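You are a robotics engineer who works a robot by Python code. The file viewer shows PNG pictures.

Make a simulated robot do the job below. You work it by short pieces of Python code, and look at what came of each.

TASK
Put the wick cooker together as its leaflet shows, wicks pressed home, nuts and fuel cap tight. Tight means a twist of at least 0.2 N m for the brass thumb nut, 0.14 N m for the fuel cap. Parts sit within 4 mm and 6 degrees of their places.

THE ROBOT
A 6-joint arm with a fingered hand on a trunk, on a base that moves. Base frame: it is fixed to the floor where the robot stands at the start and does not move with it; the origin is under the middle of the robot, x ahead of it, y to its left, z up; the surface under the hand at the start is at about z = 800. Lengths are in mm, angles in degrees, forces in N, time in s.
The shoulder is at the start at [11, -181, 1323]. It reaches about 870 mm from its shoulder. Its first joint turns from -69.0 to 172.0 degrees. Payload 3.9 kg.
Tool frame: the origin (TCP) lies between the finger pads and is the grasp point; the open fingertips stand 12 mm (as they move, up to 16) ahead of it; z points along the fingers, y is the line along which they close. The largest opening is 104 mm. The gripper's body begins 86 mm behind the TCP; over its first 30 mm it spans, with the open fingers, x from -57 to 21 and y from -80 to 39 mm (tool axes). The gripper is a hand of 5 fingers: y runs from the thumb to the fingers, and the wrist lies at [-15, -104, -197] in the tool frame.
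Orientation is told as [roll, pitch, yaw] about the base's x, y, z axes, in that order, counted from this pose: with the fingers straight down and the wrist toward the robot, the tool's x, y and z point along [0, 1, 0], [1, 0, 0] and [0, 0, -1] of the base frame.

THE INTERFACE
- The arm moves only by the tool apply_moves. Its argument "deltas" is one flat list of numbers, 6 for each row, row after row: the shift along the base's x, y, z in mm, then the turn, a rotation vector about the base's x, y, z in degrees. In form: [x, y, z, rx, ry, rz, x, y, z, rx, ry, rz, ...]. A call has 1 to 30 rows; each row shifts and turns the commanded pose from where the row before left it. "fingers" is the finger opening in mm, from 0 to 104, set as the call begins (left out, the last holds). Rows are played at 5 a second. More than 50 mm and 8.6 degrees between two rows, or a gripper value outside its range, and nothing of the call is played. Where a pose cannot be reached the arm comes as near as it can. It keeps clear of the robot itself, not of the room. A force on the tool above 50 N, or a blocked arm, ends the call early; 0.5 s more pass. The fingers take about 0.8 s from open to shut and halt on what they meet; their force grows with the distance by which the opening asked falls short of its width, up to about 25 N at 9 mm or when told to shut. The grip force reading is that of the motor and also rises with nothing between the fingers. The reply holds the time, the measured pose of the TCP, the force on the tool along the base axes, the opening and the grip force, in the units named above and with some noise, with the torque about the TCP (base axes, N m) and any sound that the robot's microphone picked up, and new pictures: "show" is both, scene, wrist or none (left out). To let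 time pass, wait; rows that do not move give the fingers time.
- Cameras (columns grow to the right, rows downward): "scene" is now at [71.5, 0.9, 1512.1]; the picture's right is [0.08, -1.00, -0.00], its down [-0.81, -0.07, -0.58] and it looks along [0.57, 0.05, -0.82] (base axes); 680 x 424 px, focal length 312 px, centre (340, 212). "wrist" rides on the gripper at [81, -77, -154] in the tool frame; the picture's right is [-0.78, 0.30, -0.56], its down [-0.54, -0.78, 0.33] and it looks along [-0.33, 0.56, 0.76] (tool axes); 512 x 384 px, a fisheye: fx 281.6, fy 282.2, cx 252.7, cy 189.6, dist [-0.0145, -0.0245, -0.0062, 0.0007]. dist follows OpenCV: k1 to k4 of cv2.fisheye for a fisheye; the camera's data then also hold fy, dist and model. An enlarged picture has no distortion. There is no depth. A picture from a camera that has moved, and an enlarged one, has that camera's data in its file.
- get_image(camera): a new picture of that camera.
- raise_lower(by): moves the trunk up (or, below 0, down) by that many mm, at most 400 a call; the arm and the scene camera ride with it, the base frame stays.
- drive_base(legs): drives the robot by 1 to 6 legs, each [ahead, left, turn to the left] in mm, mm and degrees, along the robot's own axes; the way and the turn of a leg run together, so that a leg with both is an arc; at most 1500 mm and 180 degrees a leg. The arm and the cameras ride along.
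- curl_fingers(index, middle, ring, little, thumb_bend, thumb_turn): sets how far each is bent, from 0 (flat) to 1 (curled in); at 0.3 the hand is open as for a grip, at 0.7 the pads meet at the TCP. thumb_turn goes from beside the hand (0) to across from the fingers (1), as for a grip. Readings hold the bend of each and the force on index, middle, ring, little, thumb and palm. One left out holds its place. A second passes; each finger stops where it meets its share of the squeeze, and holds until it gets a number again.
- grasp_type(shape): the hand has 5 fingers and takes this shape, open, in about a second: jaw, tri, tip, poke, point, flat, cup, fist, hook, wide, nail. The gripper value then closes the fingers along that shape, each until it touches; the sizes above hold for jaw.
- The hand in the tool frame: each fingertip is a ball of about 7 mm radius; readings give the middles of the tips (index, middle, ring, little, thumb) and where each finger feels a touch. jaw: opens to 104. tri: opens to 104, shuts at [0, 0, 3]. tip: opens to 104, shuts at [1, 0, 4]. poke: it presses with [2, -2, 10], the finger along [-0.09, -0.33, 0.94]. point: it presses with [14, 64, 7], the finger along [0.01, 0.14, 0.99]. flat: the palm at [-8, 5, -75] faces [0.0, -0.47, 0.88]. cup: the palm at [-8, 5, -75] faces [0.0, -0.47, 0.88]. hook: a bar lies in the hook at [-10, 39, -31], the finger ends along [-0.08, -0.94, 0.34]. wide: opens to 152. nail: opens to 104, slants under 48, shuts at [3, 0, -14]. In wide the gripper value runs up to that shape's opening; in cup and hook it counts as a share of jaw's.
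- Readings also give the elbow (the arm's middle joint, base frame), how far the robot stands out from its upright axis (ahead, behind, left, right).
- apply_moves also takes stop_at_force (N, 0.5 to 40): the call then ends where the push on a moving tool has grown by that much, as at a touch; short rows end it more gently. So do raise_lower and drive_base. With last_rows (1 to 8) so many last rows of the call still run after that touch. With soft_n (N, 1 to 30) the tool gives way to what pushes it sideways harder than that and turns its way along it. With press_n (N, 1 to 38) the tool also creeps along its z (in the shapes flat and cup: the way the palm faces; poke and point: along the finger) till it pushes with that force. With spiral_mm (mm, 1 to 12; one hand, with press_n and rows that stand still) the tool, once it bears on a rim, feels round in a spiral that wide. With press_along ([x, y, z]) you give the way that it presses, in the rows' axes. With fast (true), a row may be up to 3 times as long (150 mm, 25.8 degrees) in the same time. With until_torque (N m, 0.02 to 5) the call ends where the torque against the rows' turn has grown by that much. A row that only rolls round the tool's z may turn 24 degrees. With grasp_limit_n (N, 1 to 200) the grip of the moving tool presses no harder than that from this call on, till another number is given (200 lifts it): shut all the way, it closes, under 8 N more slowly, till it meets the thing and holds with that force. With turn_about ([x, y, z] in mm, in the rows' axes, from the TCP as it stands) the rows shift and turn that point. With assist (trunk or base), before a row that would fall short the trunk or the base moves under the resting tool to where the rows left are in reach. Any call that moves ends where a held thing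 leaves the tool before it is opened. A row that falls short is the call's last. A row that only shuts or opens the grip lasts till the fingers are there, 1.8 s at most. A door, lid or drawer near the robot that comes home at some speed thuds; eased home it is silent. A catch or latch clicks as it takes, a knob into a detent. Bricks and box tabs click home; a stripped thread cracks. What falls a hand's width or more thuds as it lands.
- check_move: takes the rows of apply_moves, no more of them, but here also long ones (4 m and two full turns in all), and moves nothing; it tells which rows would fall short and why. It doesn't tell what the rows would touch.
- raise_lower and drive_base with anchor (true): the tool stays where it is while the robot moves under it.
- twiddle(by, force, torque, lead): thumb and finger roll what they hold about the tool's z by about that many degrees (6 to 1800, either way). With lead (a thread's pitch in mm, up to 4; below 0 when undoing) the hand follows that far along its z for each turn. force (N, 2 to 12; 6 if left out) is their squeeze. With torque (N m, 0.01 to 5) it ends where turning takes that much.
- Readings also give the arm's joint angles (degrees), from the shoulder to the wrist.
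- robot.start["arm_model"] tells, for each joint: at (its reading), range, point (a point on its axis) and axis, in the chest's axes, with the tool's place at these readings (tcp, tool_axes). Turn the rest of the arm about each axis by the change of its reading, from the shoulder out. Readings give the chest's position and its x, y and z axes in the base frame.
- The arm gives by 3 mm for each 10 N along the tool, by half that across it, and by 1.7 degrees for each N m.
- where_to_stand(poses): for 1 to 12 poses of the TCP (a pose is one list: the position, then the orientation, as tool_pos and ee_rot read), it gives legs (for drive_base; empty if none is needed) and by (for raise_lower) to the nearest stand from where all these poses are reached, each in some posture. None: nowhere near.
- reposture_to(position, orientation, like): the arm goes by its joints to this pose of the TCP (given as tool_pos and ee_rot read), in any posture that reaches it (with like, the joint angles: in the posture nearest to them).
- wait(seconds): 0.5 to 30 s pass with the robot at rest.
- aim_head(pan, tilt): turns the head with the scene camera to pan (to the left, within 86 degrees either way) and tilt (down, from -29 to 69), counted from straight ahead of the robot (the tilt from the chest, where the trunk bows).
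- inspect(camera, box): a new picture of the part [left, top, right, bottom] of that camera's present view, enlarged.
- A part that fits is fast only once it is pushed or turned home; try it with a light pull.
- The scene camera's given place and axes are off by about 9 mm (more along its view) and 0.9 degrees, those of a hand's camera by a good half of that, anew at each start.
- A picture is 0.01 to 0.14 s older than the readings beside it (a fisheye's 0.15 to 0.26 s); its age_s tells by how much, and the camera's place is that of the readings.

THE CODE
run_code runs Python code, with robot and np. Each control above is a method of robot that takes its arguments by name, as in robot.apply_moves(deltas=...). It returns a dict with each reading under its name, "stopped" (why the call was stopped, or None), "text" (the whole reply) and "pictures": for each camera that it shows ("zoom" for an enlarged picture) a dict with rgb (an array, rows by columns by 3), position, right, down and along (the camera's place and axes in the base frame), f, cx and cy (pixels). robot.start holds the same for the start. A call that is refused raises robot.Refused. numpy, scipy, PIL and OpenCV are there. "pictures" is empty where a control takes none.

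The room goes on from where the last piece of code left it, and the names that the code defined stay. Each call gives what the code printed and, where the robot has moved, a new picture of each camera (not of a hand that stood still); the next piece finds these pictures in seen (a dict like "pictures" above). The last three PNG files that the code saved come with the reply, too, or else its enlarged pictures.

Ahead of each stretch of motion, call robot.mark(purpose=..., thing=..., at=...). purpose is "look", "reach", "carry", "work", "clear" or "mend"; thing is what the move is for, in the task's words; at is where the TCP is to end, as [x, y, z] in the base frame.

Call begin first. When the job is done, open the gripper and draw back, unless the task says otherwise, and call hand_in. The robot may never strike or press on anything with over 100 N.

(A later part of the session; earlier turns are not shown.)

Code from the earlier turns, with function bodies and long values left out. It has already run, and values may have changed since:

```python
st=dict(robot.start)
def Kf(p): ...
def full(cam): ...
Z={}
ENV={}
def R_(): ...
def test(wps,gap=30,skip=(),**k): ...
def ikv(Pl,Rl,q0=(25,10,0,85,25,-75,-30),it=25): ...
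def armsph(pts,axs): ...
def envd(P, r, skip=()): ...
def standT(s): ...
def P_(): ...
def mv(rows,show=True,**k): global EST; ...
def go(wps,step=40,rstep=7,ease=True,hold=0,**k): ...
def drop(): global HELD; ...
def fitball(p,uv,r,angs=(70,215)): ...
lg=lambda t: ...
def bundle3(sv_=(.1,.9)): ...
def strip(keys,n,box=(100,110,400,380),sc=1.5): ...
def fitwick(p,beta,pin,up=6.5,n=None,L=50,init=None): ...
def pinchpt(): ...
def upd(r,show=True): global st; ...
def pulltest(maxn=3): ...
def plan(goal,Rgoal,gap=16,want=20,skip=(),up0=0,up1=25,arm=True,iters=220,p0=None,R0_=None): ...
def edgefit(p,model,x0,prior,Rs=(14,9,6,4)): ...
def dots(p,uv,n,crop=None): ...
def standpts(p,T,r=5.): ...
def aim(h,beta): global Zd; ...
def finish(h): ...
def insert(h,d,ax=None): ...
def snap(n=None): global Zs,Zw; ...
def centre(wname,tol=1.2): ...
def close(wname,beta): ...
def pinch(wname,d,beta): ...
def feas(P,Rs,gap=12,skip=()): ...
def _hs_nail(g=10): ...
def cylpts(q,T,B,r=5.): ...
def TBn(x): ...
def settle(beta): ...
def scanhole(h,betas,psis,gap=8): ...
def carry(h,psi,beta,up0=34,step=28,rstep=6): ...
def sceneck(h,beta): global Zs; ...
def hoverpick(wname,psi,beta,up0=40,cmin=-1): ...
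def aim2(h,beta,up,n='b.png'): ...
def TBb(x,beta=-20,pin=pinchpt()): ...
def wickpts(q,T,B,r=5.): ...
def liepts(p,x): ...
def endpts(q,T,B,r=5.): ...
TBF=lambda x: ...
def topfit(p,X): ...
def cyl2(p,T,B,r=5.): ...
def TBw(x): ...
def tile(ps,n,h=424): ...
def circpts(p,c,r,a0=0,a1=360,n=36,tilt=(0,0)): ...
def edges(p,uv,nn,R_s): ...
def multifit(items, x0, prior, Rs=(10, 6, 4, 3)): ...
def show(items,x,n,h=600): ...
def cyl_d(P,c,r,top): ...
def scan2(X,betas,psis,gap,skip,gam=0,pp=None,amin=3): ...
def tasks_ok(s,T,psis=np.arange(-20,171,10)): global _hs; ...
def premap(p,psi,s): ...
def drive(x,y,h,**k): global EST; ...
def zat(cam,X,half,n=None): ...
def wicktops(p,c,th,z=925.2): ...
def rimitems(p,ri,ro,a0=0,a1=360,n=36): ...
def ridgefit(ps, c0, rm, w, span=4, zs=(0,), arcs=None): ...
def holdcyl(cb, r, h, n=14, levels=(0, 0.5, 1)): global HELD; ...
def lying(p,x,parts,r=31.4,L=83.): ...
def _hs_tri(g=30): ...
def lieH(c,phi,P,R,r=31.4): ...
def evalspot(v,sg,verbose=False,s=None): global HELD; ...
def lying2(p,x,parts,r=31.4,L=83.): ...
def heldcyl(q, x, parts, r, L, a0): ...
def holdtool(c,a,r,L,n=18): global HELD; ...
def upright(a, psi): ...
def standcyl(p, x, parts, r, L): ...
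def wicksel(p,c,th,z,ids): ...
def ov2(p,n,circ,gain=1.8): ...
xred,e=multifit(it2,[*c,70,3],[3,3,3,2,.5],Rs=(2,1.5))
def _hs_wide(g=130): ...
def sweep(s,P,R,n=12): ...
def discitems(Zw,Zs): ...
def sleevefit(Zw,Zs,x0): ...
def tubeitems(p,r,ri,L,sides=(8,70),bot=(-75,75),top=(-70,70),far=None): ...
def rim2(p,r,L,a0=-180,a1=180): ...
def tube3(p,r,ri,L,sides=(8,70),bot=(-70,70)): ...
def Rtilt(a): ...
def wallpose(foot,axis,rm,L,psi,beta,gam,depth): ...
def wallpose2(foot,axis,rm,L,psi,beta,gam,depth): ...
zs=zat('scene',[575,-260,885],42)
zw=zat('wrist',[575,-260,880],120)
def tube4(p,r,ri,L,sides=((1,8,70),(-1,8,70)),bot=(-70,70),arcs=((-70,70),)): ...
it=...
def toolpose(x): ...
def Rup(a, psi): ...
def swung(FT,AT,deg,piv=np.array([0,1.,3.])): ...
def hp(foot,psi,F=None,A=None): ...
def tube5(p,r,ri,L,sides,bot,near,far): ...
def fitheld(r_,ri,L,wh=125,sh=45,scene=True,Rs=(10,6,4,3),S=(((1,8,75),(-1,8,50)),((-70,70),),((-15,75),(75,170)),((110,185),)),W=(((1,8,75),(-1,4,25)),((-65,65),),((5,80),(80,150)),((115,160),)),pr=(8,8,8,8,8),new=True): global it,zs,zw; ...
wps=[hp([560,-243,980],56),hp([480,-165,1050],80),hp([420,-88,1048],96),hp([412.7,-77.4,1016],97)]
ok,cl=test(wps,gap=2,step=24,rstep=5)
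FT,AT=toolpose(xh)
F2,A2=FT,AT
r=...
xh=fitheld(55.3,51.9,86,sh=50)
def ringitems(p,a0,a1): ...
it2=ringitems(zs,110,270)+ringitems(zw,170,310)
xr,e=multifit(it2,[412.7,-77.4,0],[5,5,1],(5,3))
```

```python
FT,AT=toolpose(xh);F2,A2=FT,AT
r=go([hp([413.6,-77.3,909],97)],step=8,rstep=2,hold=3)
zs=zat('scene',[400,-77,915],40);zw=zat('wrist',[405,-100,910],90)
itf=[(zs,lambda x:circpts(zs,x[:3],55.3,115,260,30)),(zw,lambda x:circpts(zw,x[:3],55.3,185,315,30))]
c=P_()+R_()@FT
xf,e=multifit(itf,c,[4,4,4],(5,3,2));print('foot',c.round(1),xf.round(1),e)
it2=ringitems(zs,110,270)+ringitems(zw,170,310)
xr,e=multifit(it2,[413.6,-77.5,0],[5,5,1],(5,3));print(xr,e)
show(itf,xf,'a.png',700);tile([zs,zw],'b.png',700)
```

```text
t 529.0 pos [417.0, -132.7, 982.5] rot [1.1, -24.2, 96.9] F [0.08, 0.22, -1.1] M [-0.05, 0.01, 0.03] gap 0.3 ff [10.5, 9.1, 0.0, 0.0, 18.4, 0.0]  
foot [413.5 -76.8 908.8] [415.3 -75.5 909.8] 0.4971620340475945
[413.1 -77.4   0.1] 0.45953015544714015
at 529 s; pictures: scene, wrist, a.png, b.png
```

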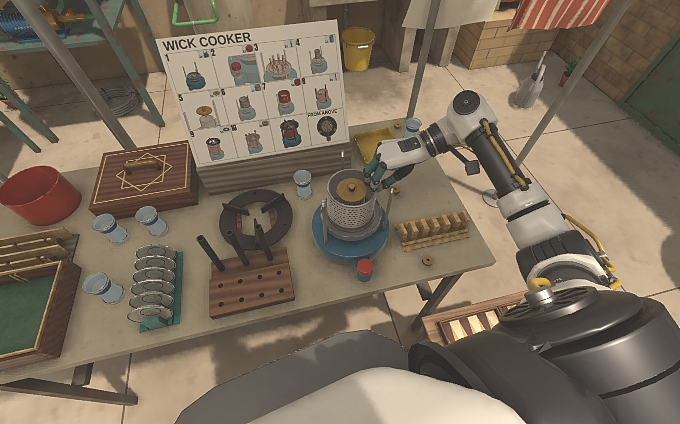

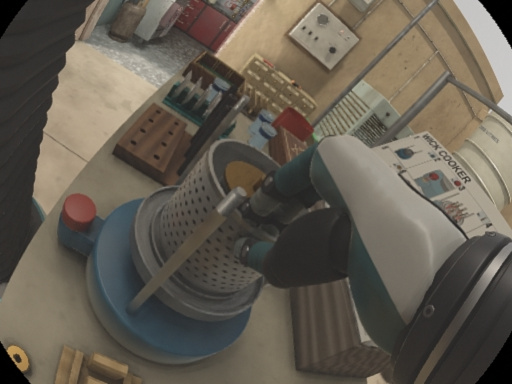

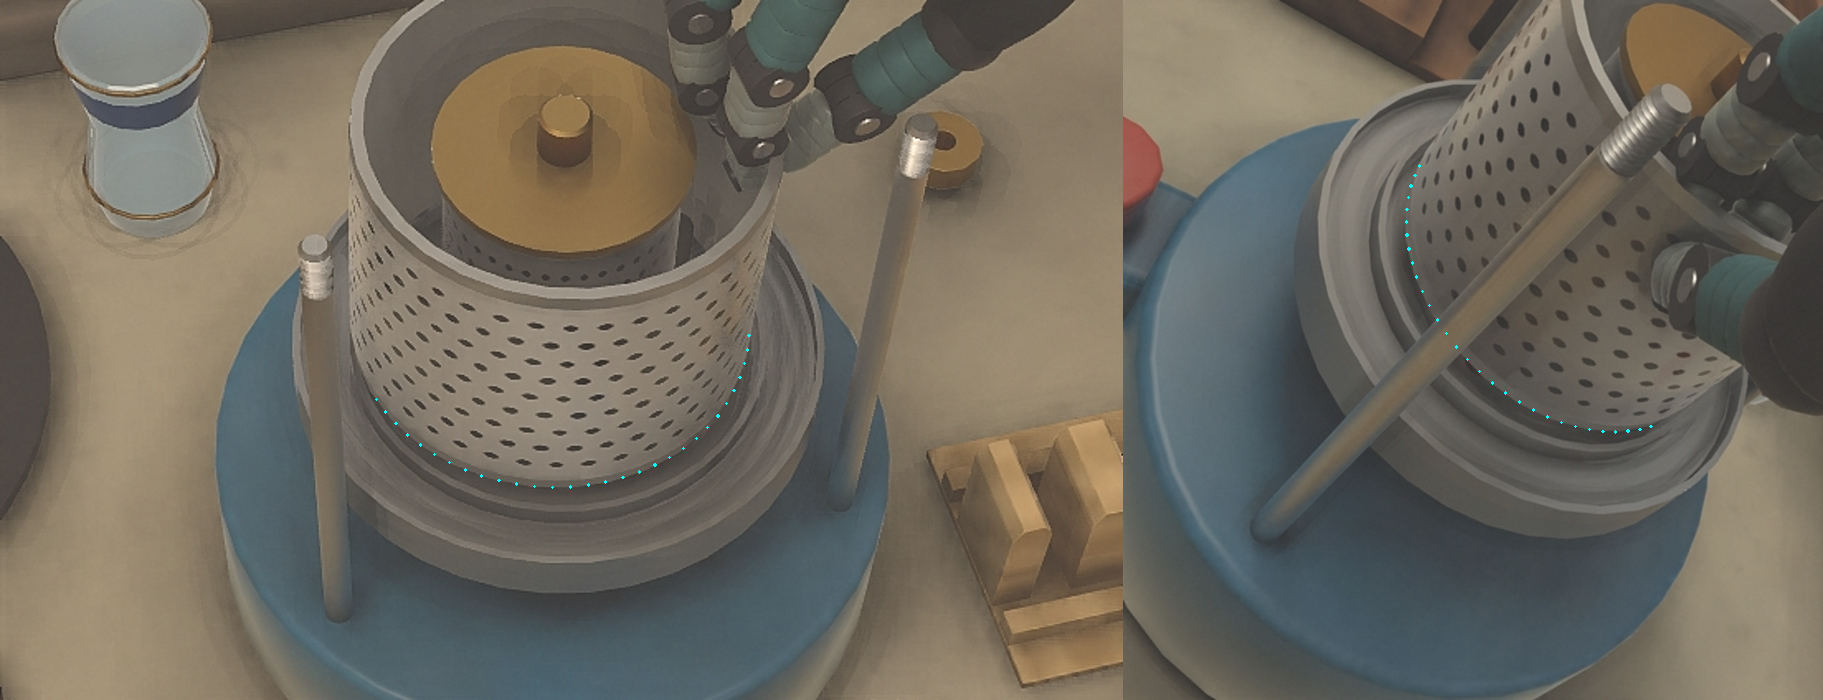

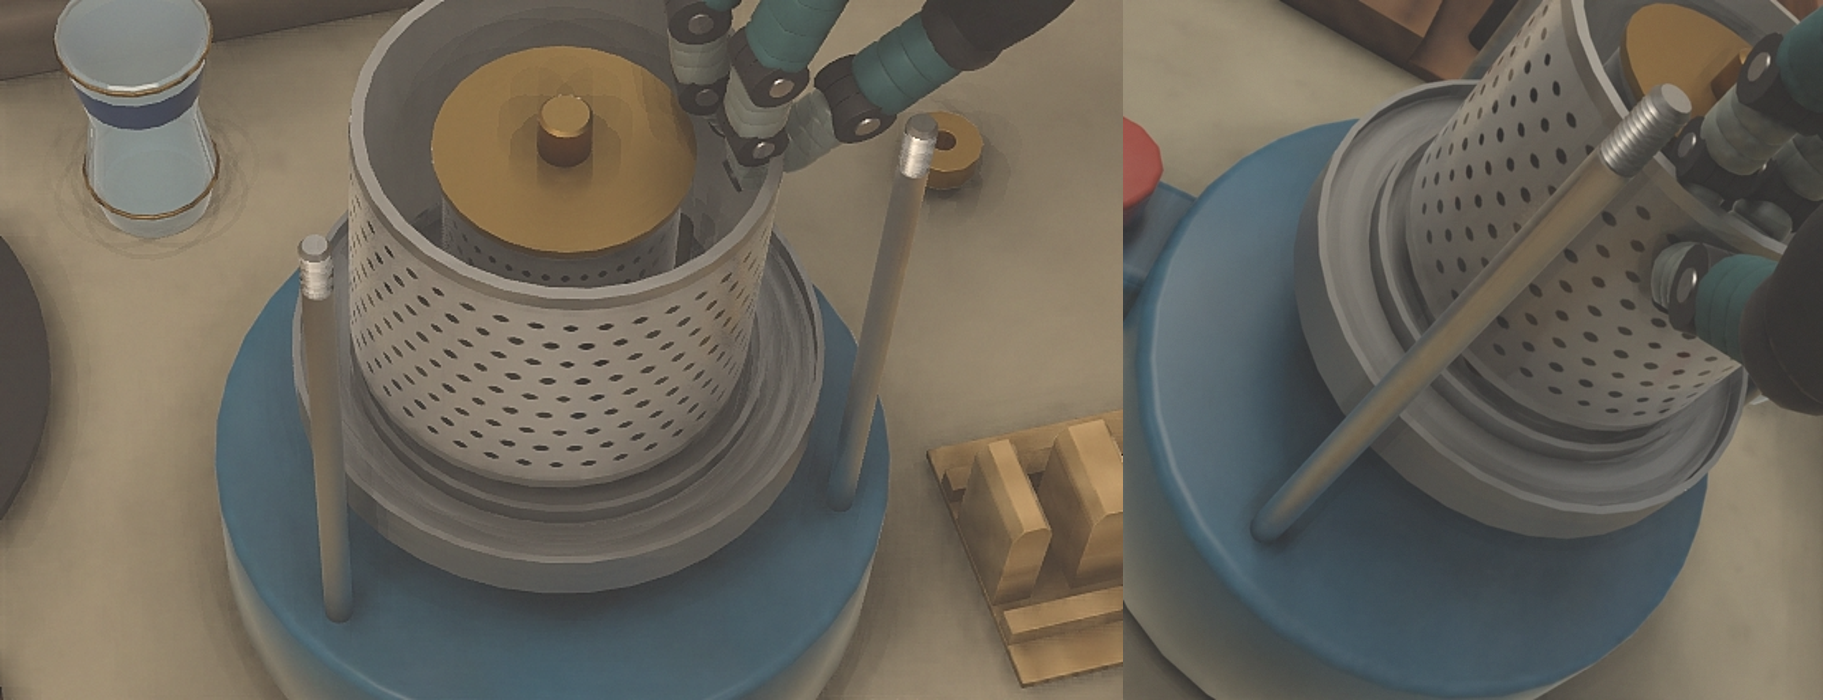

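```python
r=mv([[-1.9,-1.8,-2,0,0,0],[0,0,-1.5,0,0,0]]+[[0,0,-1.5,0,0,0]]*8,stop_at_force=3.5)
r=mv(np.zeros((2,6)))
print(r.get('touch'),r['finger forces'])
zs=zat('scene',[400,-77,915],40);zw=zat('wrist',[405,-100,910],90)
itf=[(zs,lambda x:circpts(zs,x[:3],55.3,115,260,30)),(zw,lambda x:circpts(zw,x[:3],55.3,185,315,30))]
tile([zs,zw],'b.png',700)
xh=fitheld(55.3,51.9,86,sh=50,W=(((1,8,75),(-1,8,25)),(),((5,80),(80,150)),((115,160),)),S=(((1,12,75),(-1,12,50)),(),((-15,75),(75,170)),((110,185),)))
```

```text
t 531.4 pos [416.7, -134.6, 974.2] rot [1.1, -24.2, 96.8] F [0.8, -0.3, 0.5] M [-0.08, 0.01, -0.04] gap 0.0 ff [9.9, 9.2, 0.0, 0.0, 18.6, 0.0] STOP stopped in row 9: the force on the tool changed by as much as was aske 
t 531.9 pos [415.3, -135.0, 975.4] rot [1.1, -24.2, 96.8] F [0.78, -0.01, 0.51] M [-0.07, -0.02, -0.08] gap 0.0 ff [11.0, 9.3, 0.0, 0.0, 19.0, 0.1]  
[[9.3, 2.2, 2.1], [-7.8, 3.4, 1.3], None, None, [-1.3, -1.2, 4.0]] [11.0, 9.3, 0.0, 0.0, 19.0, 0.1]
fit [412.  -77.1 901.8  -1.7  -1.6] 0.46 tool [-4.4 22.8 90. ] [  2.8  22.2 -52.8] [-0.1 56.1 10.8]
at 532 s; pictures: scene, wrist, b.png, a.png
```

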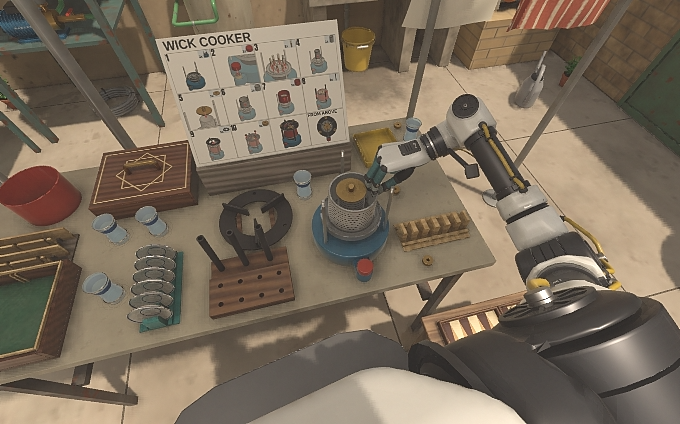

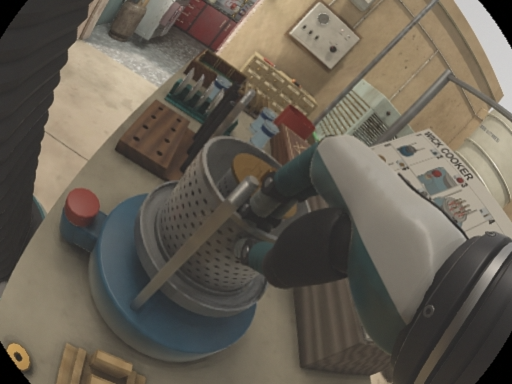

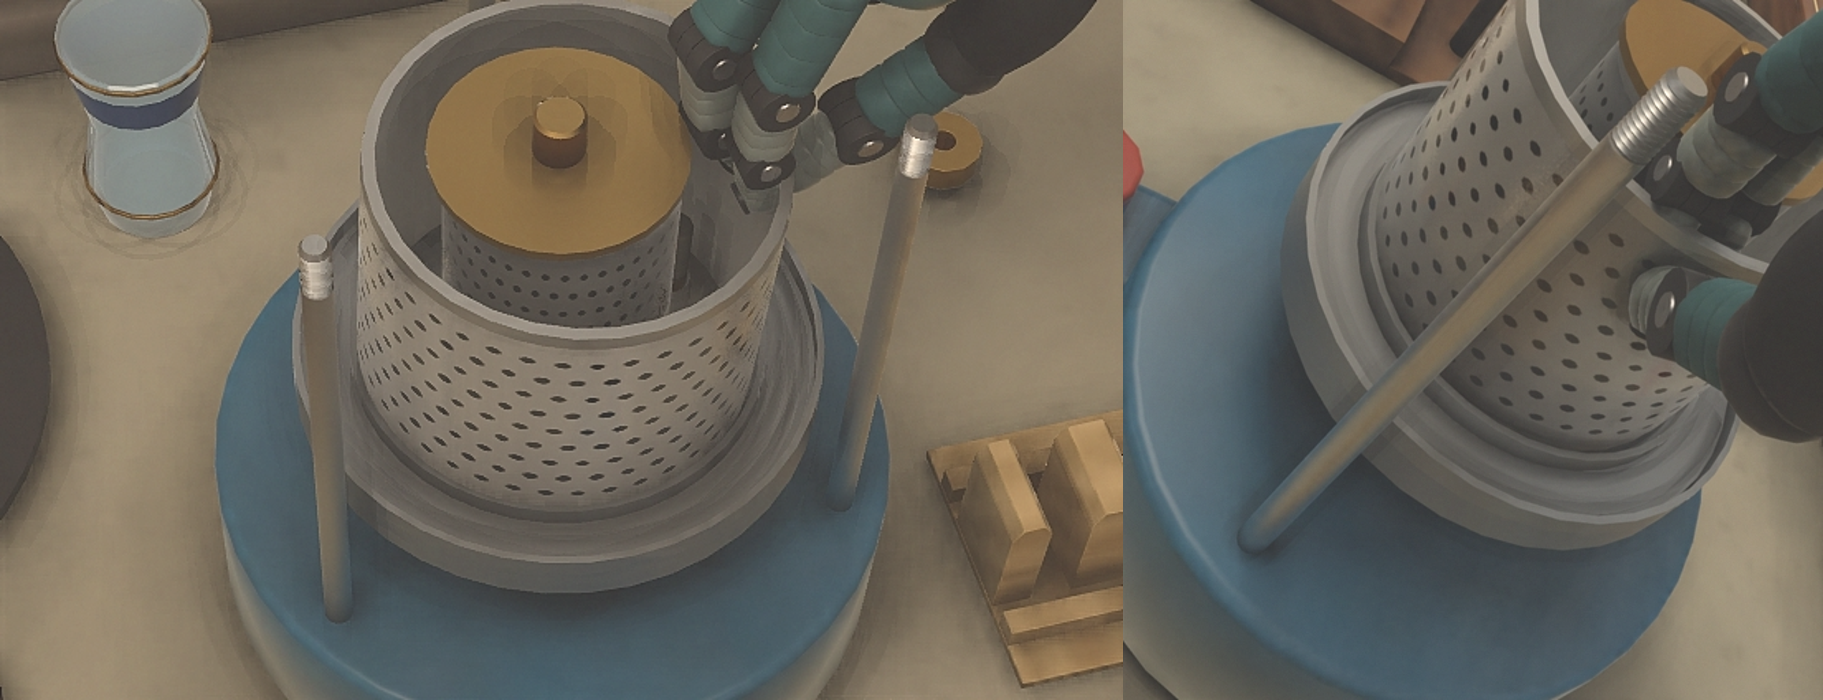

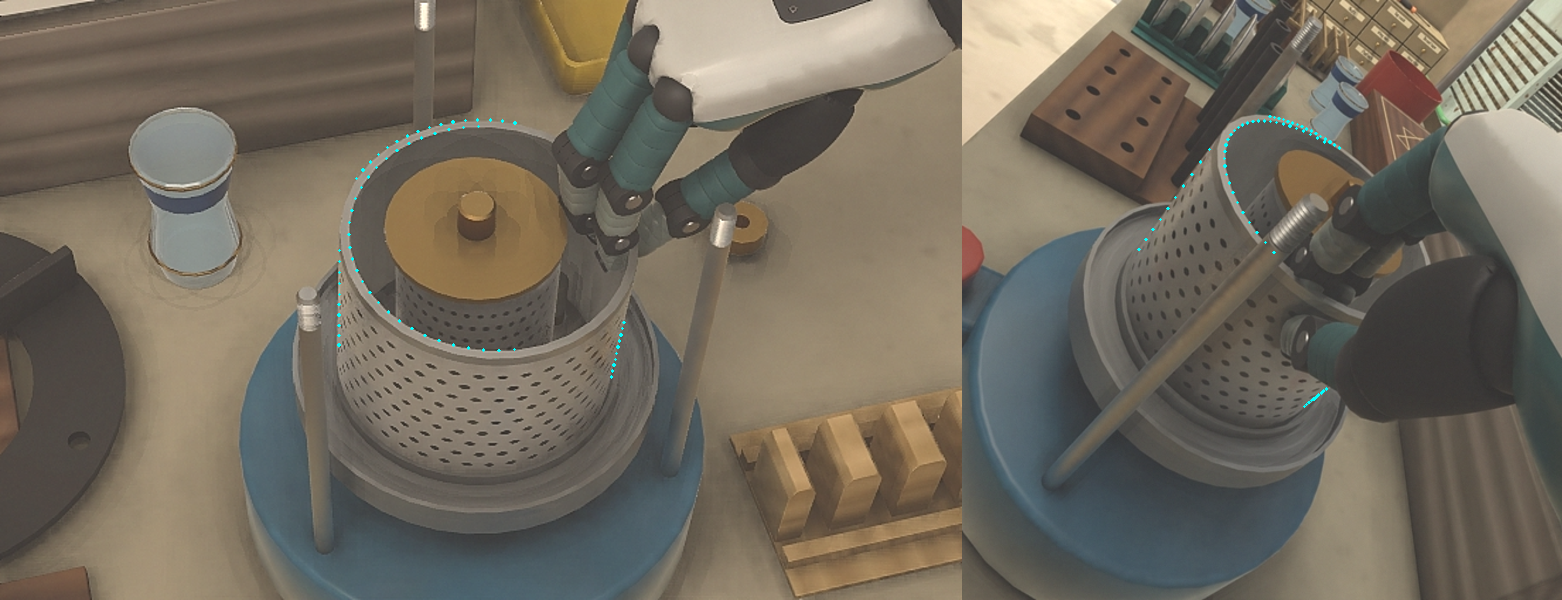

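```python
print(r['bend'])
robot.mark(purpose="clear",thing="outer perforated sleeve",at=[415,-136,1020])
r=upd(robot.curl_fingers(thumb_bend=0.52));print(r['fingertips'],r['finger forces'],r.get('touch'))
drop()
r=mv([[0,0.3,5,0,0,0],[0,.5,9,0,0,0],[0,0,14,0,0,0],[0,0,12,0,0,0],[0]*6,[0]*6])
zs=zat('scene',[405,-77,945],42);zw=zat('wrist',[410,-85,945],110)
it=tube5(zs,55.3,51.9,86,((1,12,75),(-1,12,70)),(),((-70,0),(0,75),(75,170)),((110,200),))+tube5(zw,55.3,51.9,86,((1,10,75),),(),((-30,80),(80,150)),((115,160),))
x,e=multifit(it,[413,-77.4,900,0,0],[5,5,5,5,5],(8,5,3));print(x.round(1),e);show(it,x,'a.png',640);tile([zs,zw],'b.png',700)
```

```text
[0.7, 0.7, 1.0, 1.0, 0.7, 1.0]
t 532.8 pos [415.8, -134.4, 974.1] rot [1.1, -24.4, 96.9] F [0.58, 0.17, 0.25] M [-0.01, -0.02, 0.0] gap 22.8 ff [0.5, 1.1, 0.1, 0.0, 0.0, 0.0]  
[[6.7, 6.5, 3.7], [-6.6, 7.3, 3.7], [-25.5, -4.1, -66.1], [-35.9, -4.6, -70.5], [-3.9, -30.0, 3.2]] [0.5, 1.1, 0.1, 0.0, 0.0, 0.0] [[9.7, 1.1, 1.6], [-4.8, 28.0, -4.0], None, None, None]
t 534.1 pos [415.1, -134.8, 1014.9] rot [1.1, -24.3, 96.9] F [-0.32, -0.09, -0.02] M [0.05, -0.02, 0.0] gap 22.9 ff [0.1, 0.0, 0.0, 0.0, 0.0, 0.0]  
[410.8 -78.5 900.2   0.5   0.1] 0.3234738701130806
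at 534 s; pictures: scene, wrist, a.png, b.png
```

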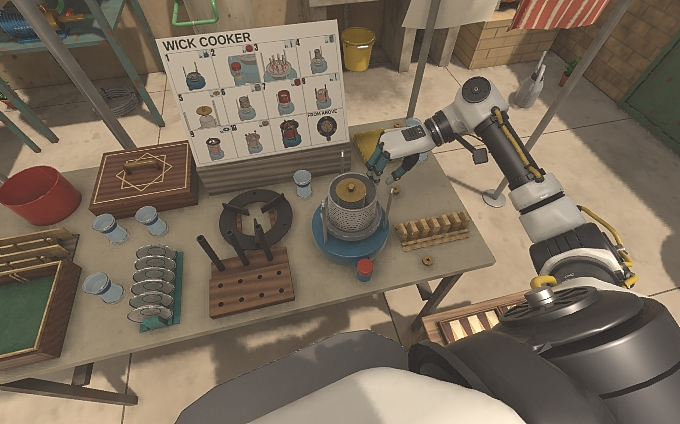

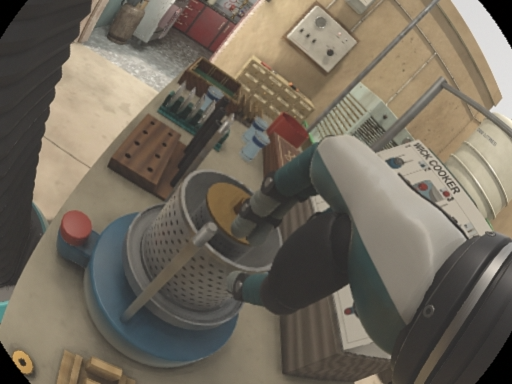

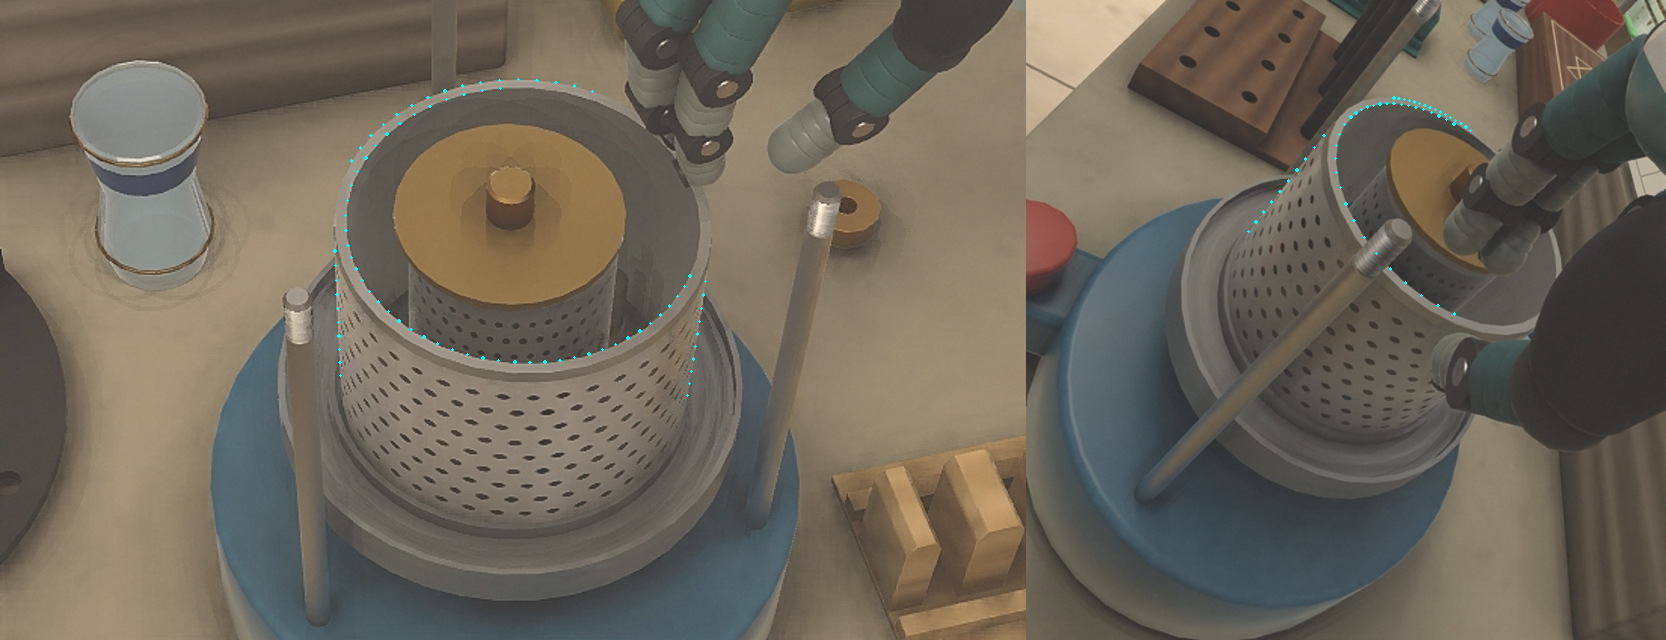

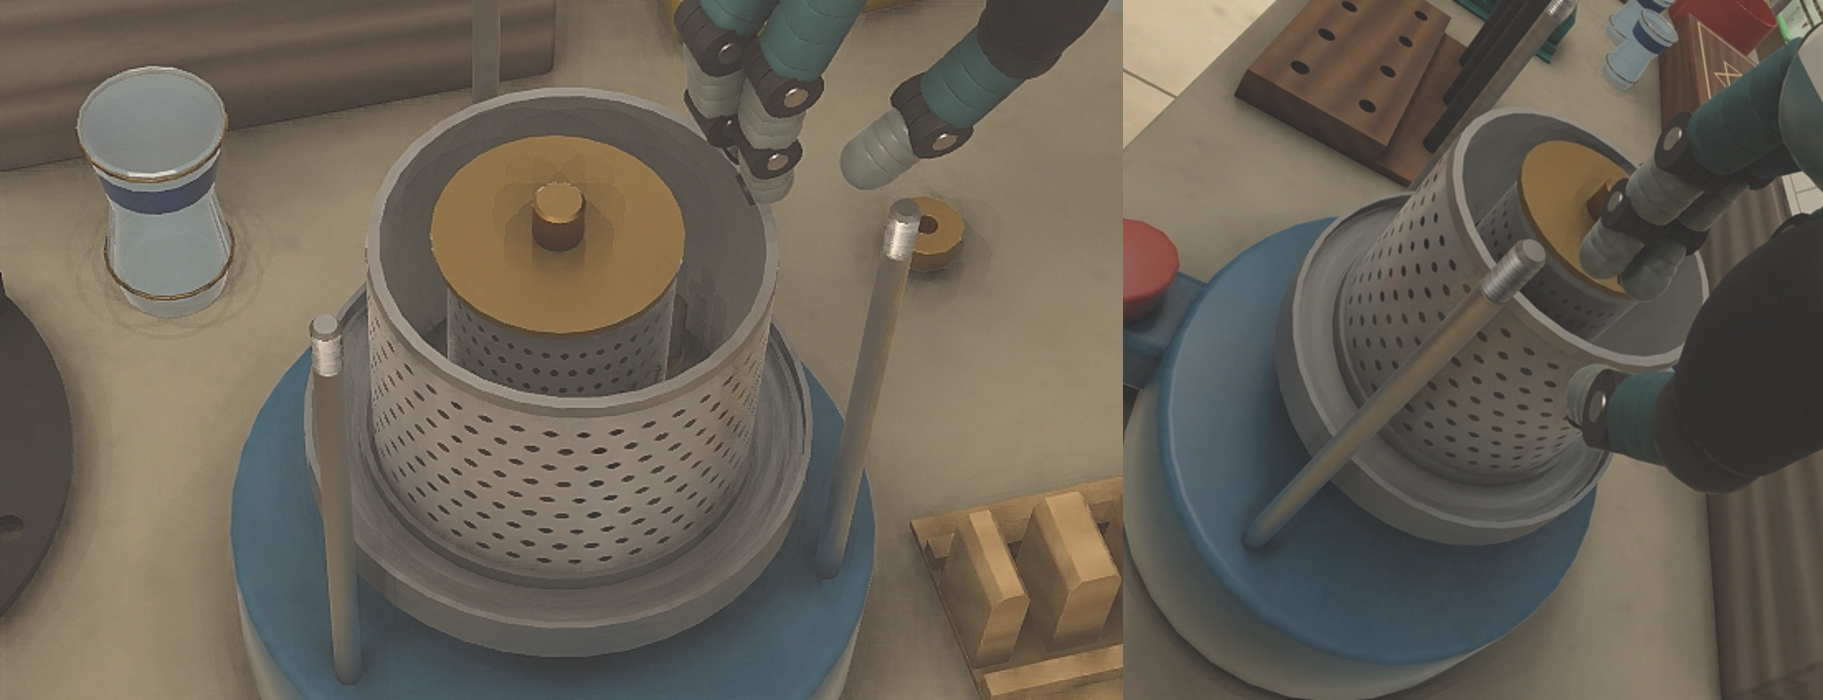

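```python
zc=zat('scene',[412,-77,965],30)
itd=[(zc,lambda x:circpts(zc,x[:3],34,0,360,40)),(zw,lambda x:circpts(zw,x[:3],34,90,230,20))]
xd,e=multifit(itd,[414.4,-75,987],[5,5,.3],(6,4,3));print('disc',xd,e)
ito=[(zc,lambda x:circpts(zc,x[:3],51.9,20,330,40)),(zw,lambda x:circpts(zw,x[:3],51.9,90,290,20))]
xo2,e=multifit(ito,[411.5,-78.4,986],[5,5,3],(6,4,3));print('outer top',xo2,e)
it2=ringitems(zs,110,270)+ringitems(zw,170,310)
xr,e=multifit(it2,[413.6,-77.5,0],[5,5,1],(5,3));print('rim',xr,e)
iti=[(zc,lambda x:standcyl(zc,[x[0],x[1],900,0,0],[('side',1,55,75),('side',-1,55,75)],x[2],80))]
xi,e=multifit(iti,[414,-76,30],[.3,5,3],(6,4,3));print('inner',xi,e)
show([(p,(lambda m,xx:lambda x:m(xx))(m,xx)) for L_,xx in((itd,xd),(ito,xo2),(iti,xi)) for p,m in L_],0,'a.png',700)
```

```text
disc [412.3 -74.4 989.3] 0.6378405812275089
outer top [411.4 -78.4 986.4] 0.3663279327942066
rim [412.7 -77.4   0.9] 0.44792829350453256
inner [414.  -76.3  31.4] 0.39509915237153453
at 534 s; pictures: a.png
```

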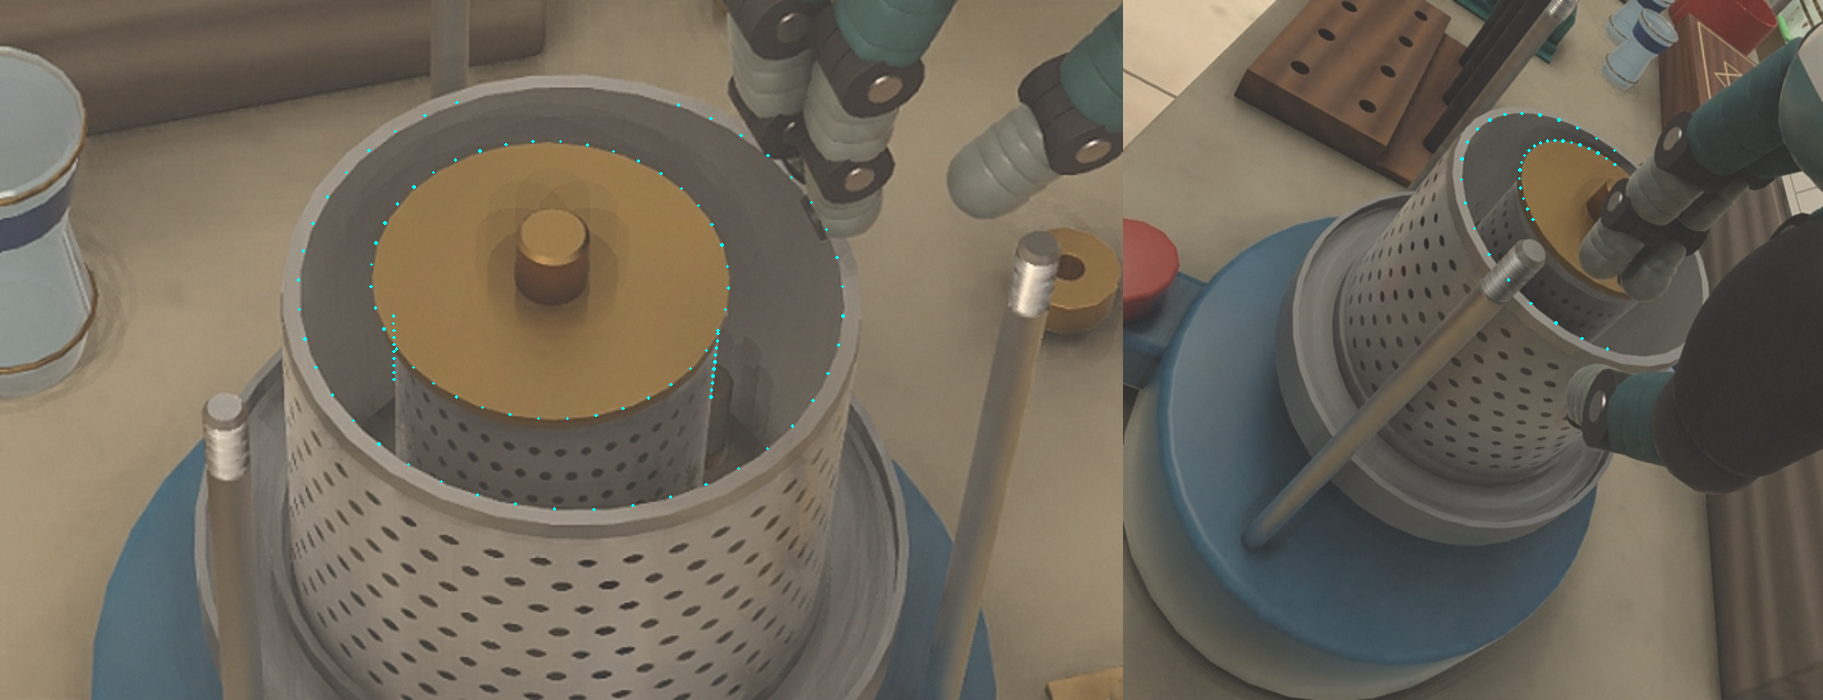

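```python
print(st['clock'],P_(),st['fingertips'])
zc=zat('scene',[420,-77,1000],38)
def rodtop(p,c0):
    it=[(p,lambda x:standcyl(p,[x[0],x[1],900,0,0],[('side',1,85,110),('side',-1,85,110)],4,120)),(p,lambda x:circpts(p,[x[0],x[1],1025],3.1,-60,60,10))]
    x,e=multifit(it,c0,[5,5],(6,4,3));return x,it
R3=[];al=[]
for k in ('rodB','rodL','rodR'):
    x,it_=rodtop(zc,ENV[k][0]);R3.append(x);al+=[(p,(lambda m,xx:lambda x:m(xx))(m,x)) for p,m in it_]
R3=np.array(R3);print(R3,R3.mean(0))
itd=[(zc,lambda x:circpts(zc,x[:3],34,0,360,40))]
for z in (987,989):
    xd,e=multifit(itd,[413,-74.5,z],[5,5,.01],(6,4,3));print('disc',xd,e)
al+=[(zc,lambda x:itd[0][1](xd))]
show(al,0,'a.png',900)
```

```text
534.1 [ 415.8 -134.2 1014.7] [[6.6, 6.3, 3.9], [-6.6, 7.3, 3.7], [-25.5, -4.1, -66.1], [-35.9, -4.6, -70.5], [-5.2, -30.9, 3.2]]
[[ 498.8  -62.4]
 [ 358.3  -11.2]
 [ 384.6 -158.4]] [413.9 -77.3]
disc [414.1 -74.7 987. ] 0.034510052592119554
disc [412.5 -74.5 989. ] 0.3384436767532726
at 534 s; pictures: a.png
```

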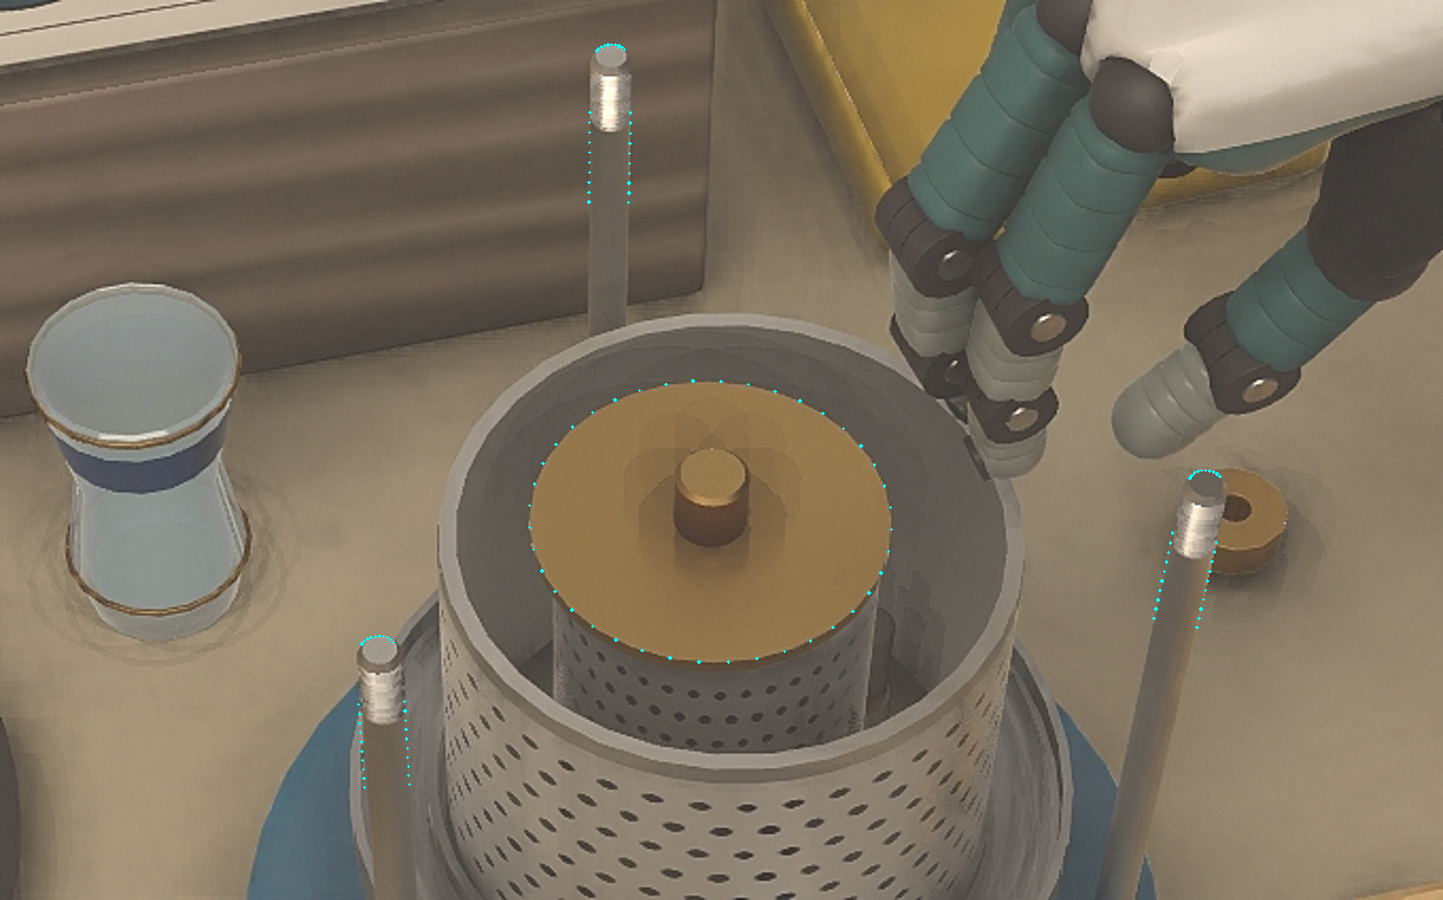

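```python
ENV['outer']=(np.array([411.6,-78.4]),55.3,986.4);ENV['inner']=(np.array([413.5,-74.6]),34,988);ENV['knob']=(np.array([413.5,-74.6]),7,1002)
for k,x in zip(('rodB','rodL','rodR'),R3): ENV[k]=(x-[.5,0],4,1026)
for k in [k for k in ENV if k in('boss','h0','h1','h2','h3','h4','h5','h6','h7')]: ENV.pop(k)
print(xred)
a=full('scene');tile([a,Z['s5_red'],Z['w5_red']],'a.png',500)
def reachset(s,poses,skip=()):
    P=np.array([p for p,R in poses]);Rs=np.array([R for p,R in poses])
    ch,Rb=standT(s);Q,e,pts,axs=ikv((P-ch)@Rb,Rb.T@Rs)
    S,r=armsph(pts,axs);d=envd(S@Rb.T+ch,r,skip)
    el=pts[:,3];body=np.interp(el[:,0],[60,110,175,200,260,300],[-230,-200,-150,-126,-93,-85])-el[:,1]
    m=np.min([body+10,(78-Q[:,1]),Q[:,3]-28,132-Q[:,3],112-np.abs(Q[:,5]),np.abs(Q[:,5])-22,128-np.abs(Q[:,4]),d-10],axis=0)
    return np.where(e<1,m,-50-e),Q
print([ (j['range']) for j in robot.start['arm_model']['joints']] if 'joints' in robot.start['arm_model'] else robot.start['arm_model'])
```

```text
[568.1 757.6 893.9  70.    2.7]
{'at': [-1.52, 69.21, 0.0, 122.46, 51.96, -67.76, 32.75], 'range': [[-66.0, 170.0], [-23.0, 147.0], [0.0, 0.0], [2.0, 144.0], [-164.0, 164.0], [-115.0, 115.0], [-172.0, 172.0]], 'point': [[39.8, -106.5, 1.5], [39.8, -176.2, 1.7], [38.9, -269.2, -33.1], [66.5, -486.1, -115.3], [164.6, -460.9, -108.4], [366.1, -409.2, -53.6], [399.4, -409.4, -97.5]], 'axis': [[0.0, -1.0, 0.0038], [-0.9997, 0.0001, 0.0263], [0.0, 0.0, 0.0], [0.0246, -0.3514, 0.9359], [0.8485, 0.5024, 0.1663], [0.4315, -0.8387, 0.3322], [0.6047, -0.0044, -0.7965]], 'slides': [False, False, False, False, False, False, False], 'tcp': [471.3, -395.3, -250.6], 'tool_axes': [[-0.0007, 1.0, -0.006], [1.0, 0.0007, 0.0036], [0.0036, -0.006, -1.0]]}
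at 534 s; pictures: none, as the robot has not moved
```

```python
import os;print(os.getcwd(),os.listdir('.')[:10])
tile([zat('scene',[568,757,850],60),Z['s5_red'],Z['w5_red']],'c.png',480)
nE=np.array([.985,.174]);tE=np.array([-.174,.985])
def stand(t,h,back=86,dz=0): p=-back*nE+t*tE;return (p[0],p[1],h,dz)
print(np.array([-87.6,11.2])@nE,np.array([-87.6,11.2])@tE)
cr=np.array([568.1,757.6,800.3])
for t in range(500,1101,100):
    row=[]
    for h in (0,10,20,30,45):
        s=stand(t,h);best=[]
        for psi in range(-10,101,10):
            poses=[wallpose2(cr+[0,0,dz],[0,0,1],68.6,93.6,psi,0,g,10) for dz,g in((0,-25),(60,-35),(170,-35))]
            m,Q=reachset(s,poses);best.append((round(m.min()),psi))
        row.append((h,max(best)))
    print(t,row)
```

```text
/workdir/runs/start0 ['now.json', '.link', '.new', 'a.png', '.mark', 'c.png', '.shown', 'printed.txt', 'pics', 'b.png']
-84.33719999999998 26.274399999999996
500 [(0, (-144, 60)), (10, (-86, 50)), (20, (-5, 40)), (30, (10, 50)), (45, (18, 70))]
600 [(0, (-81, 40)), (10, (0, 40)), (20, (14, 50)), (30, (17, 60)), (45, (24, 0))]
700 [(0, (-21, 30)), (10, (11, 40)), (20, (16, 50)), (30, (19, -10)), (45, (31, -10))]
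800 [(0, (-1, 20)), (10, (12, 30)), (20, (17, 40)), (30, (19, 50)), (45, (29, -10))]
900 [(0, (-5, 10)), (10, (9, 30)), (20, (10, 30)), (30, (16, -10)), (45, (25, -10))]
1000 [(0, (-56, 0)), (10, (1, 10)), (20, (4, -10)), (30, (10, -10)), (45, (-95, 30))]
1100 [(0, (-81, 0)), (10, (-53, 0)), (20, (-2, 10)), (30, (-1, -10)), (45, (-88, 20))]
at 534 s; pictures: none, as the robot has not moved
```

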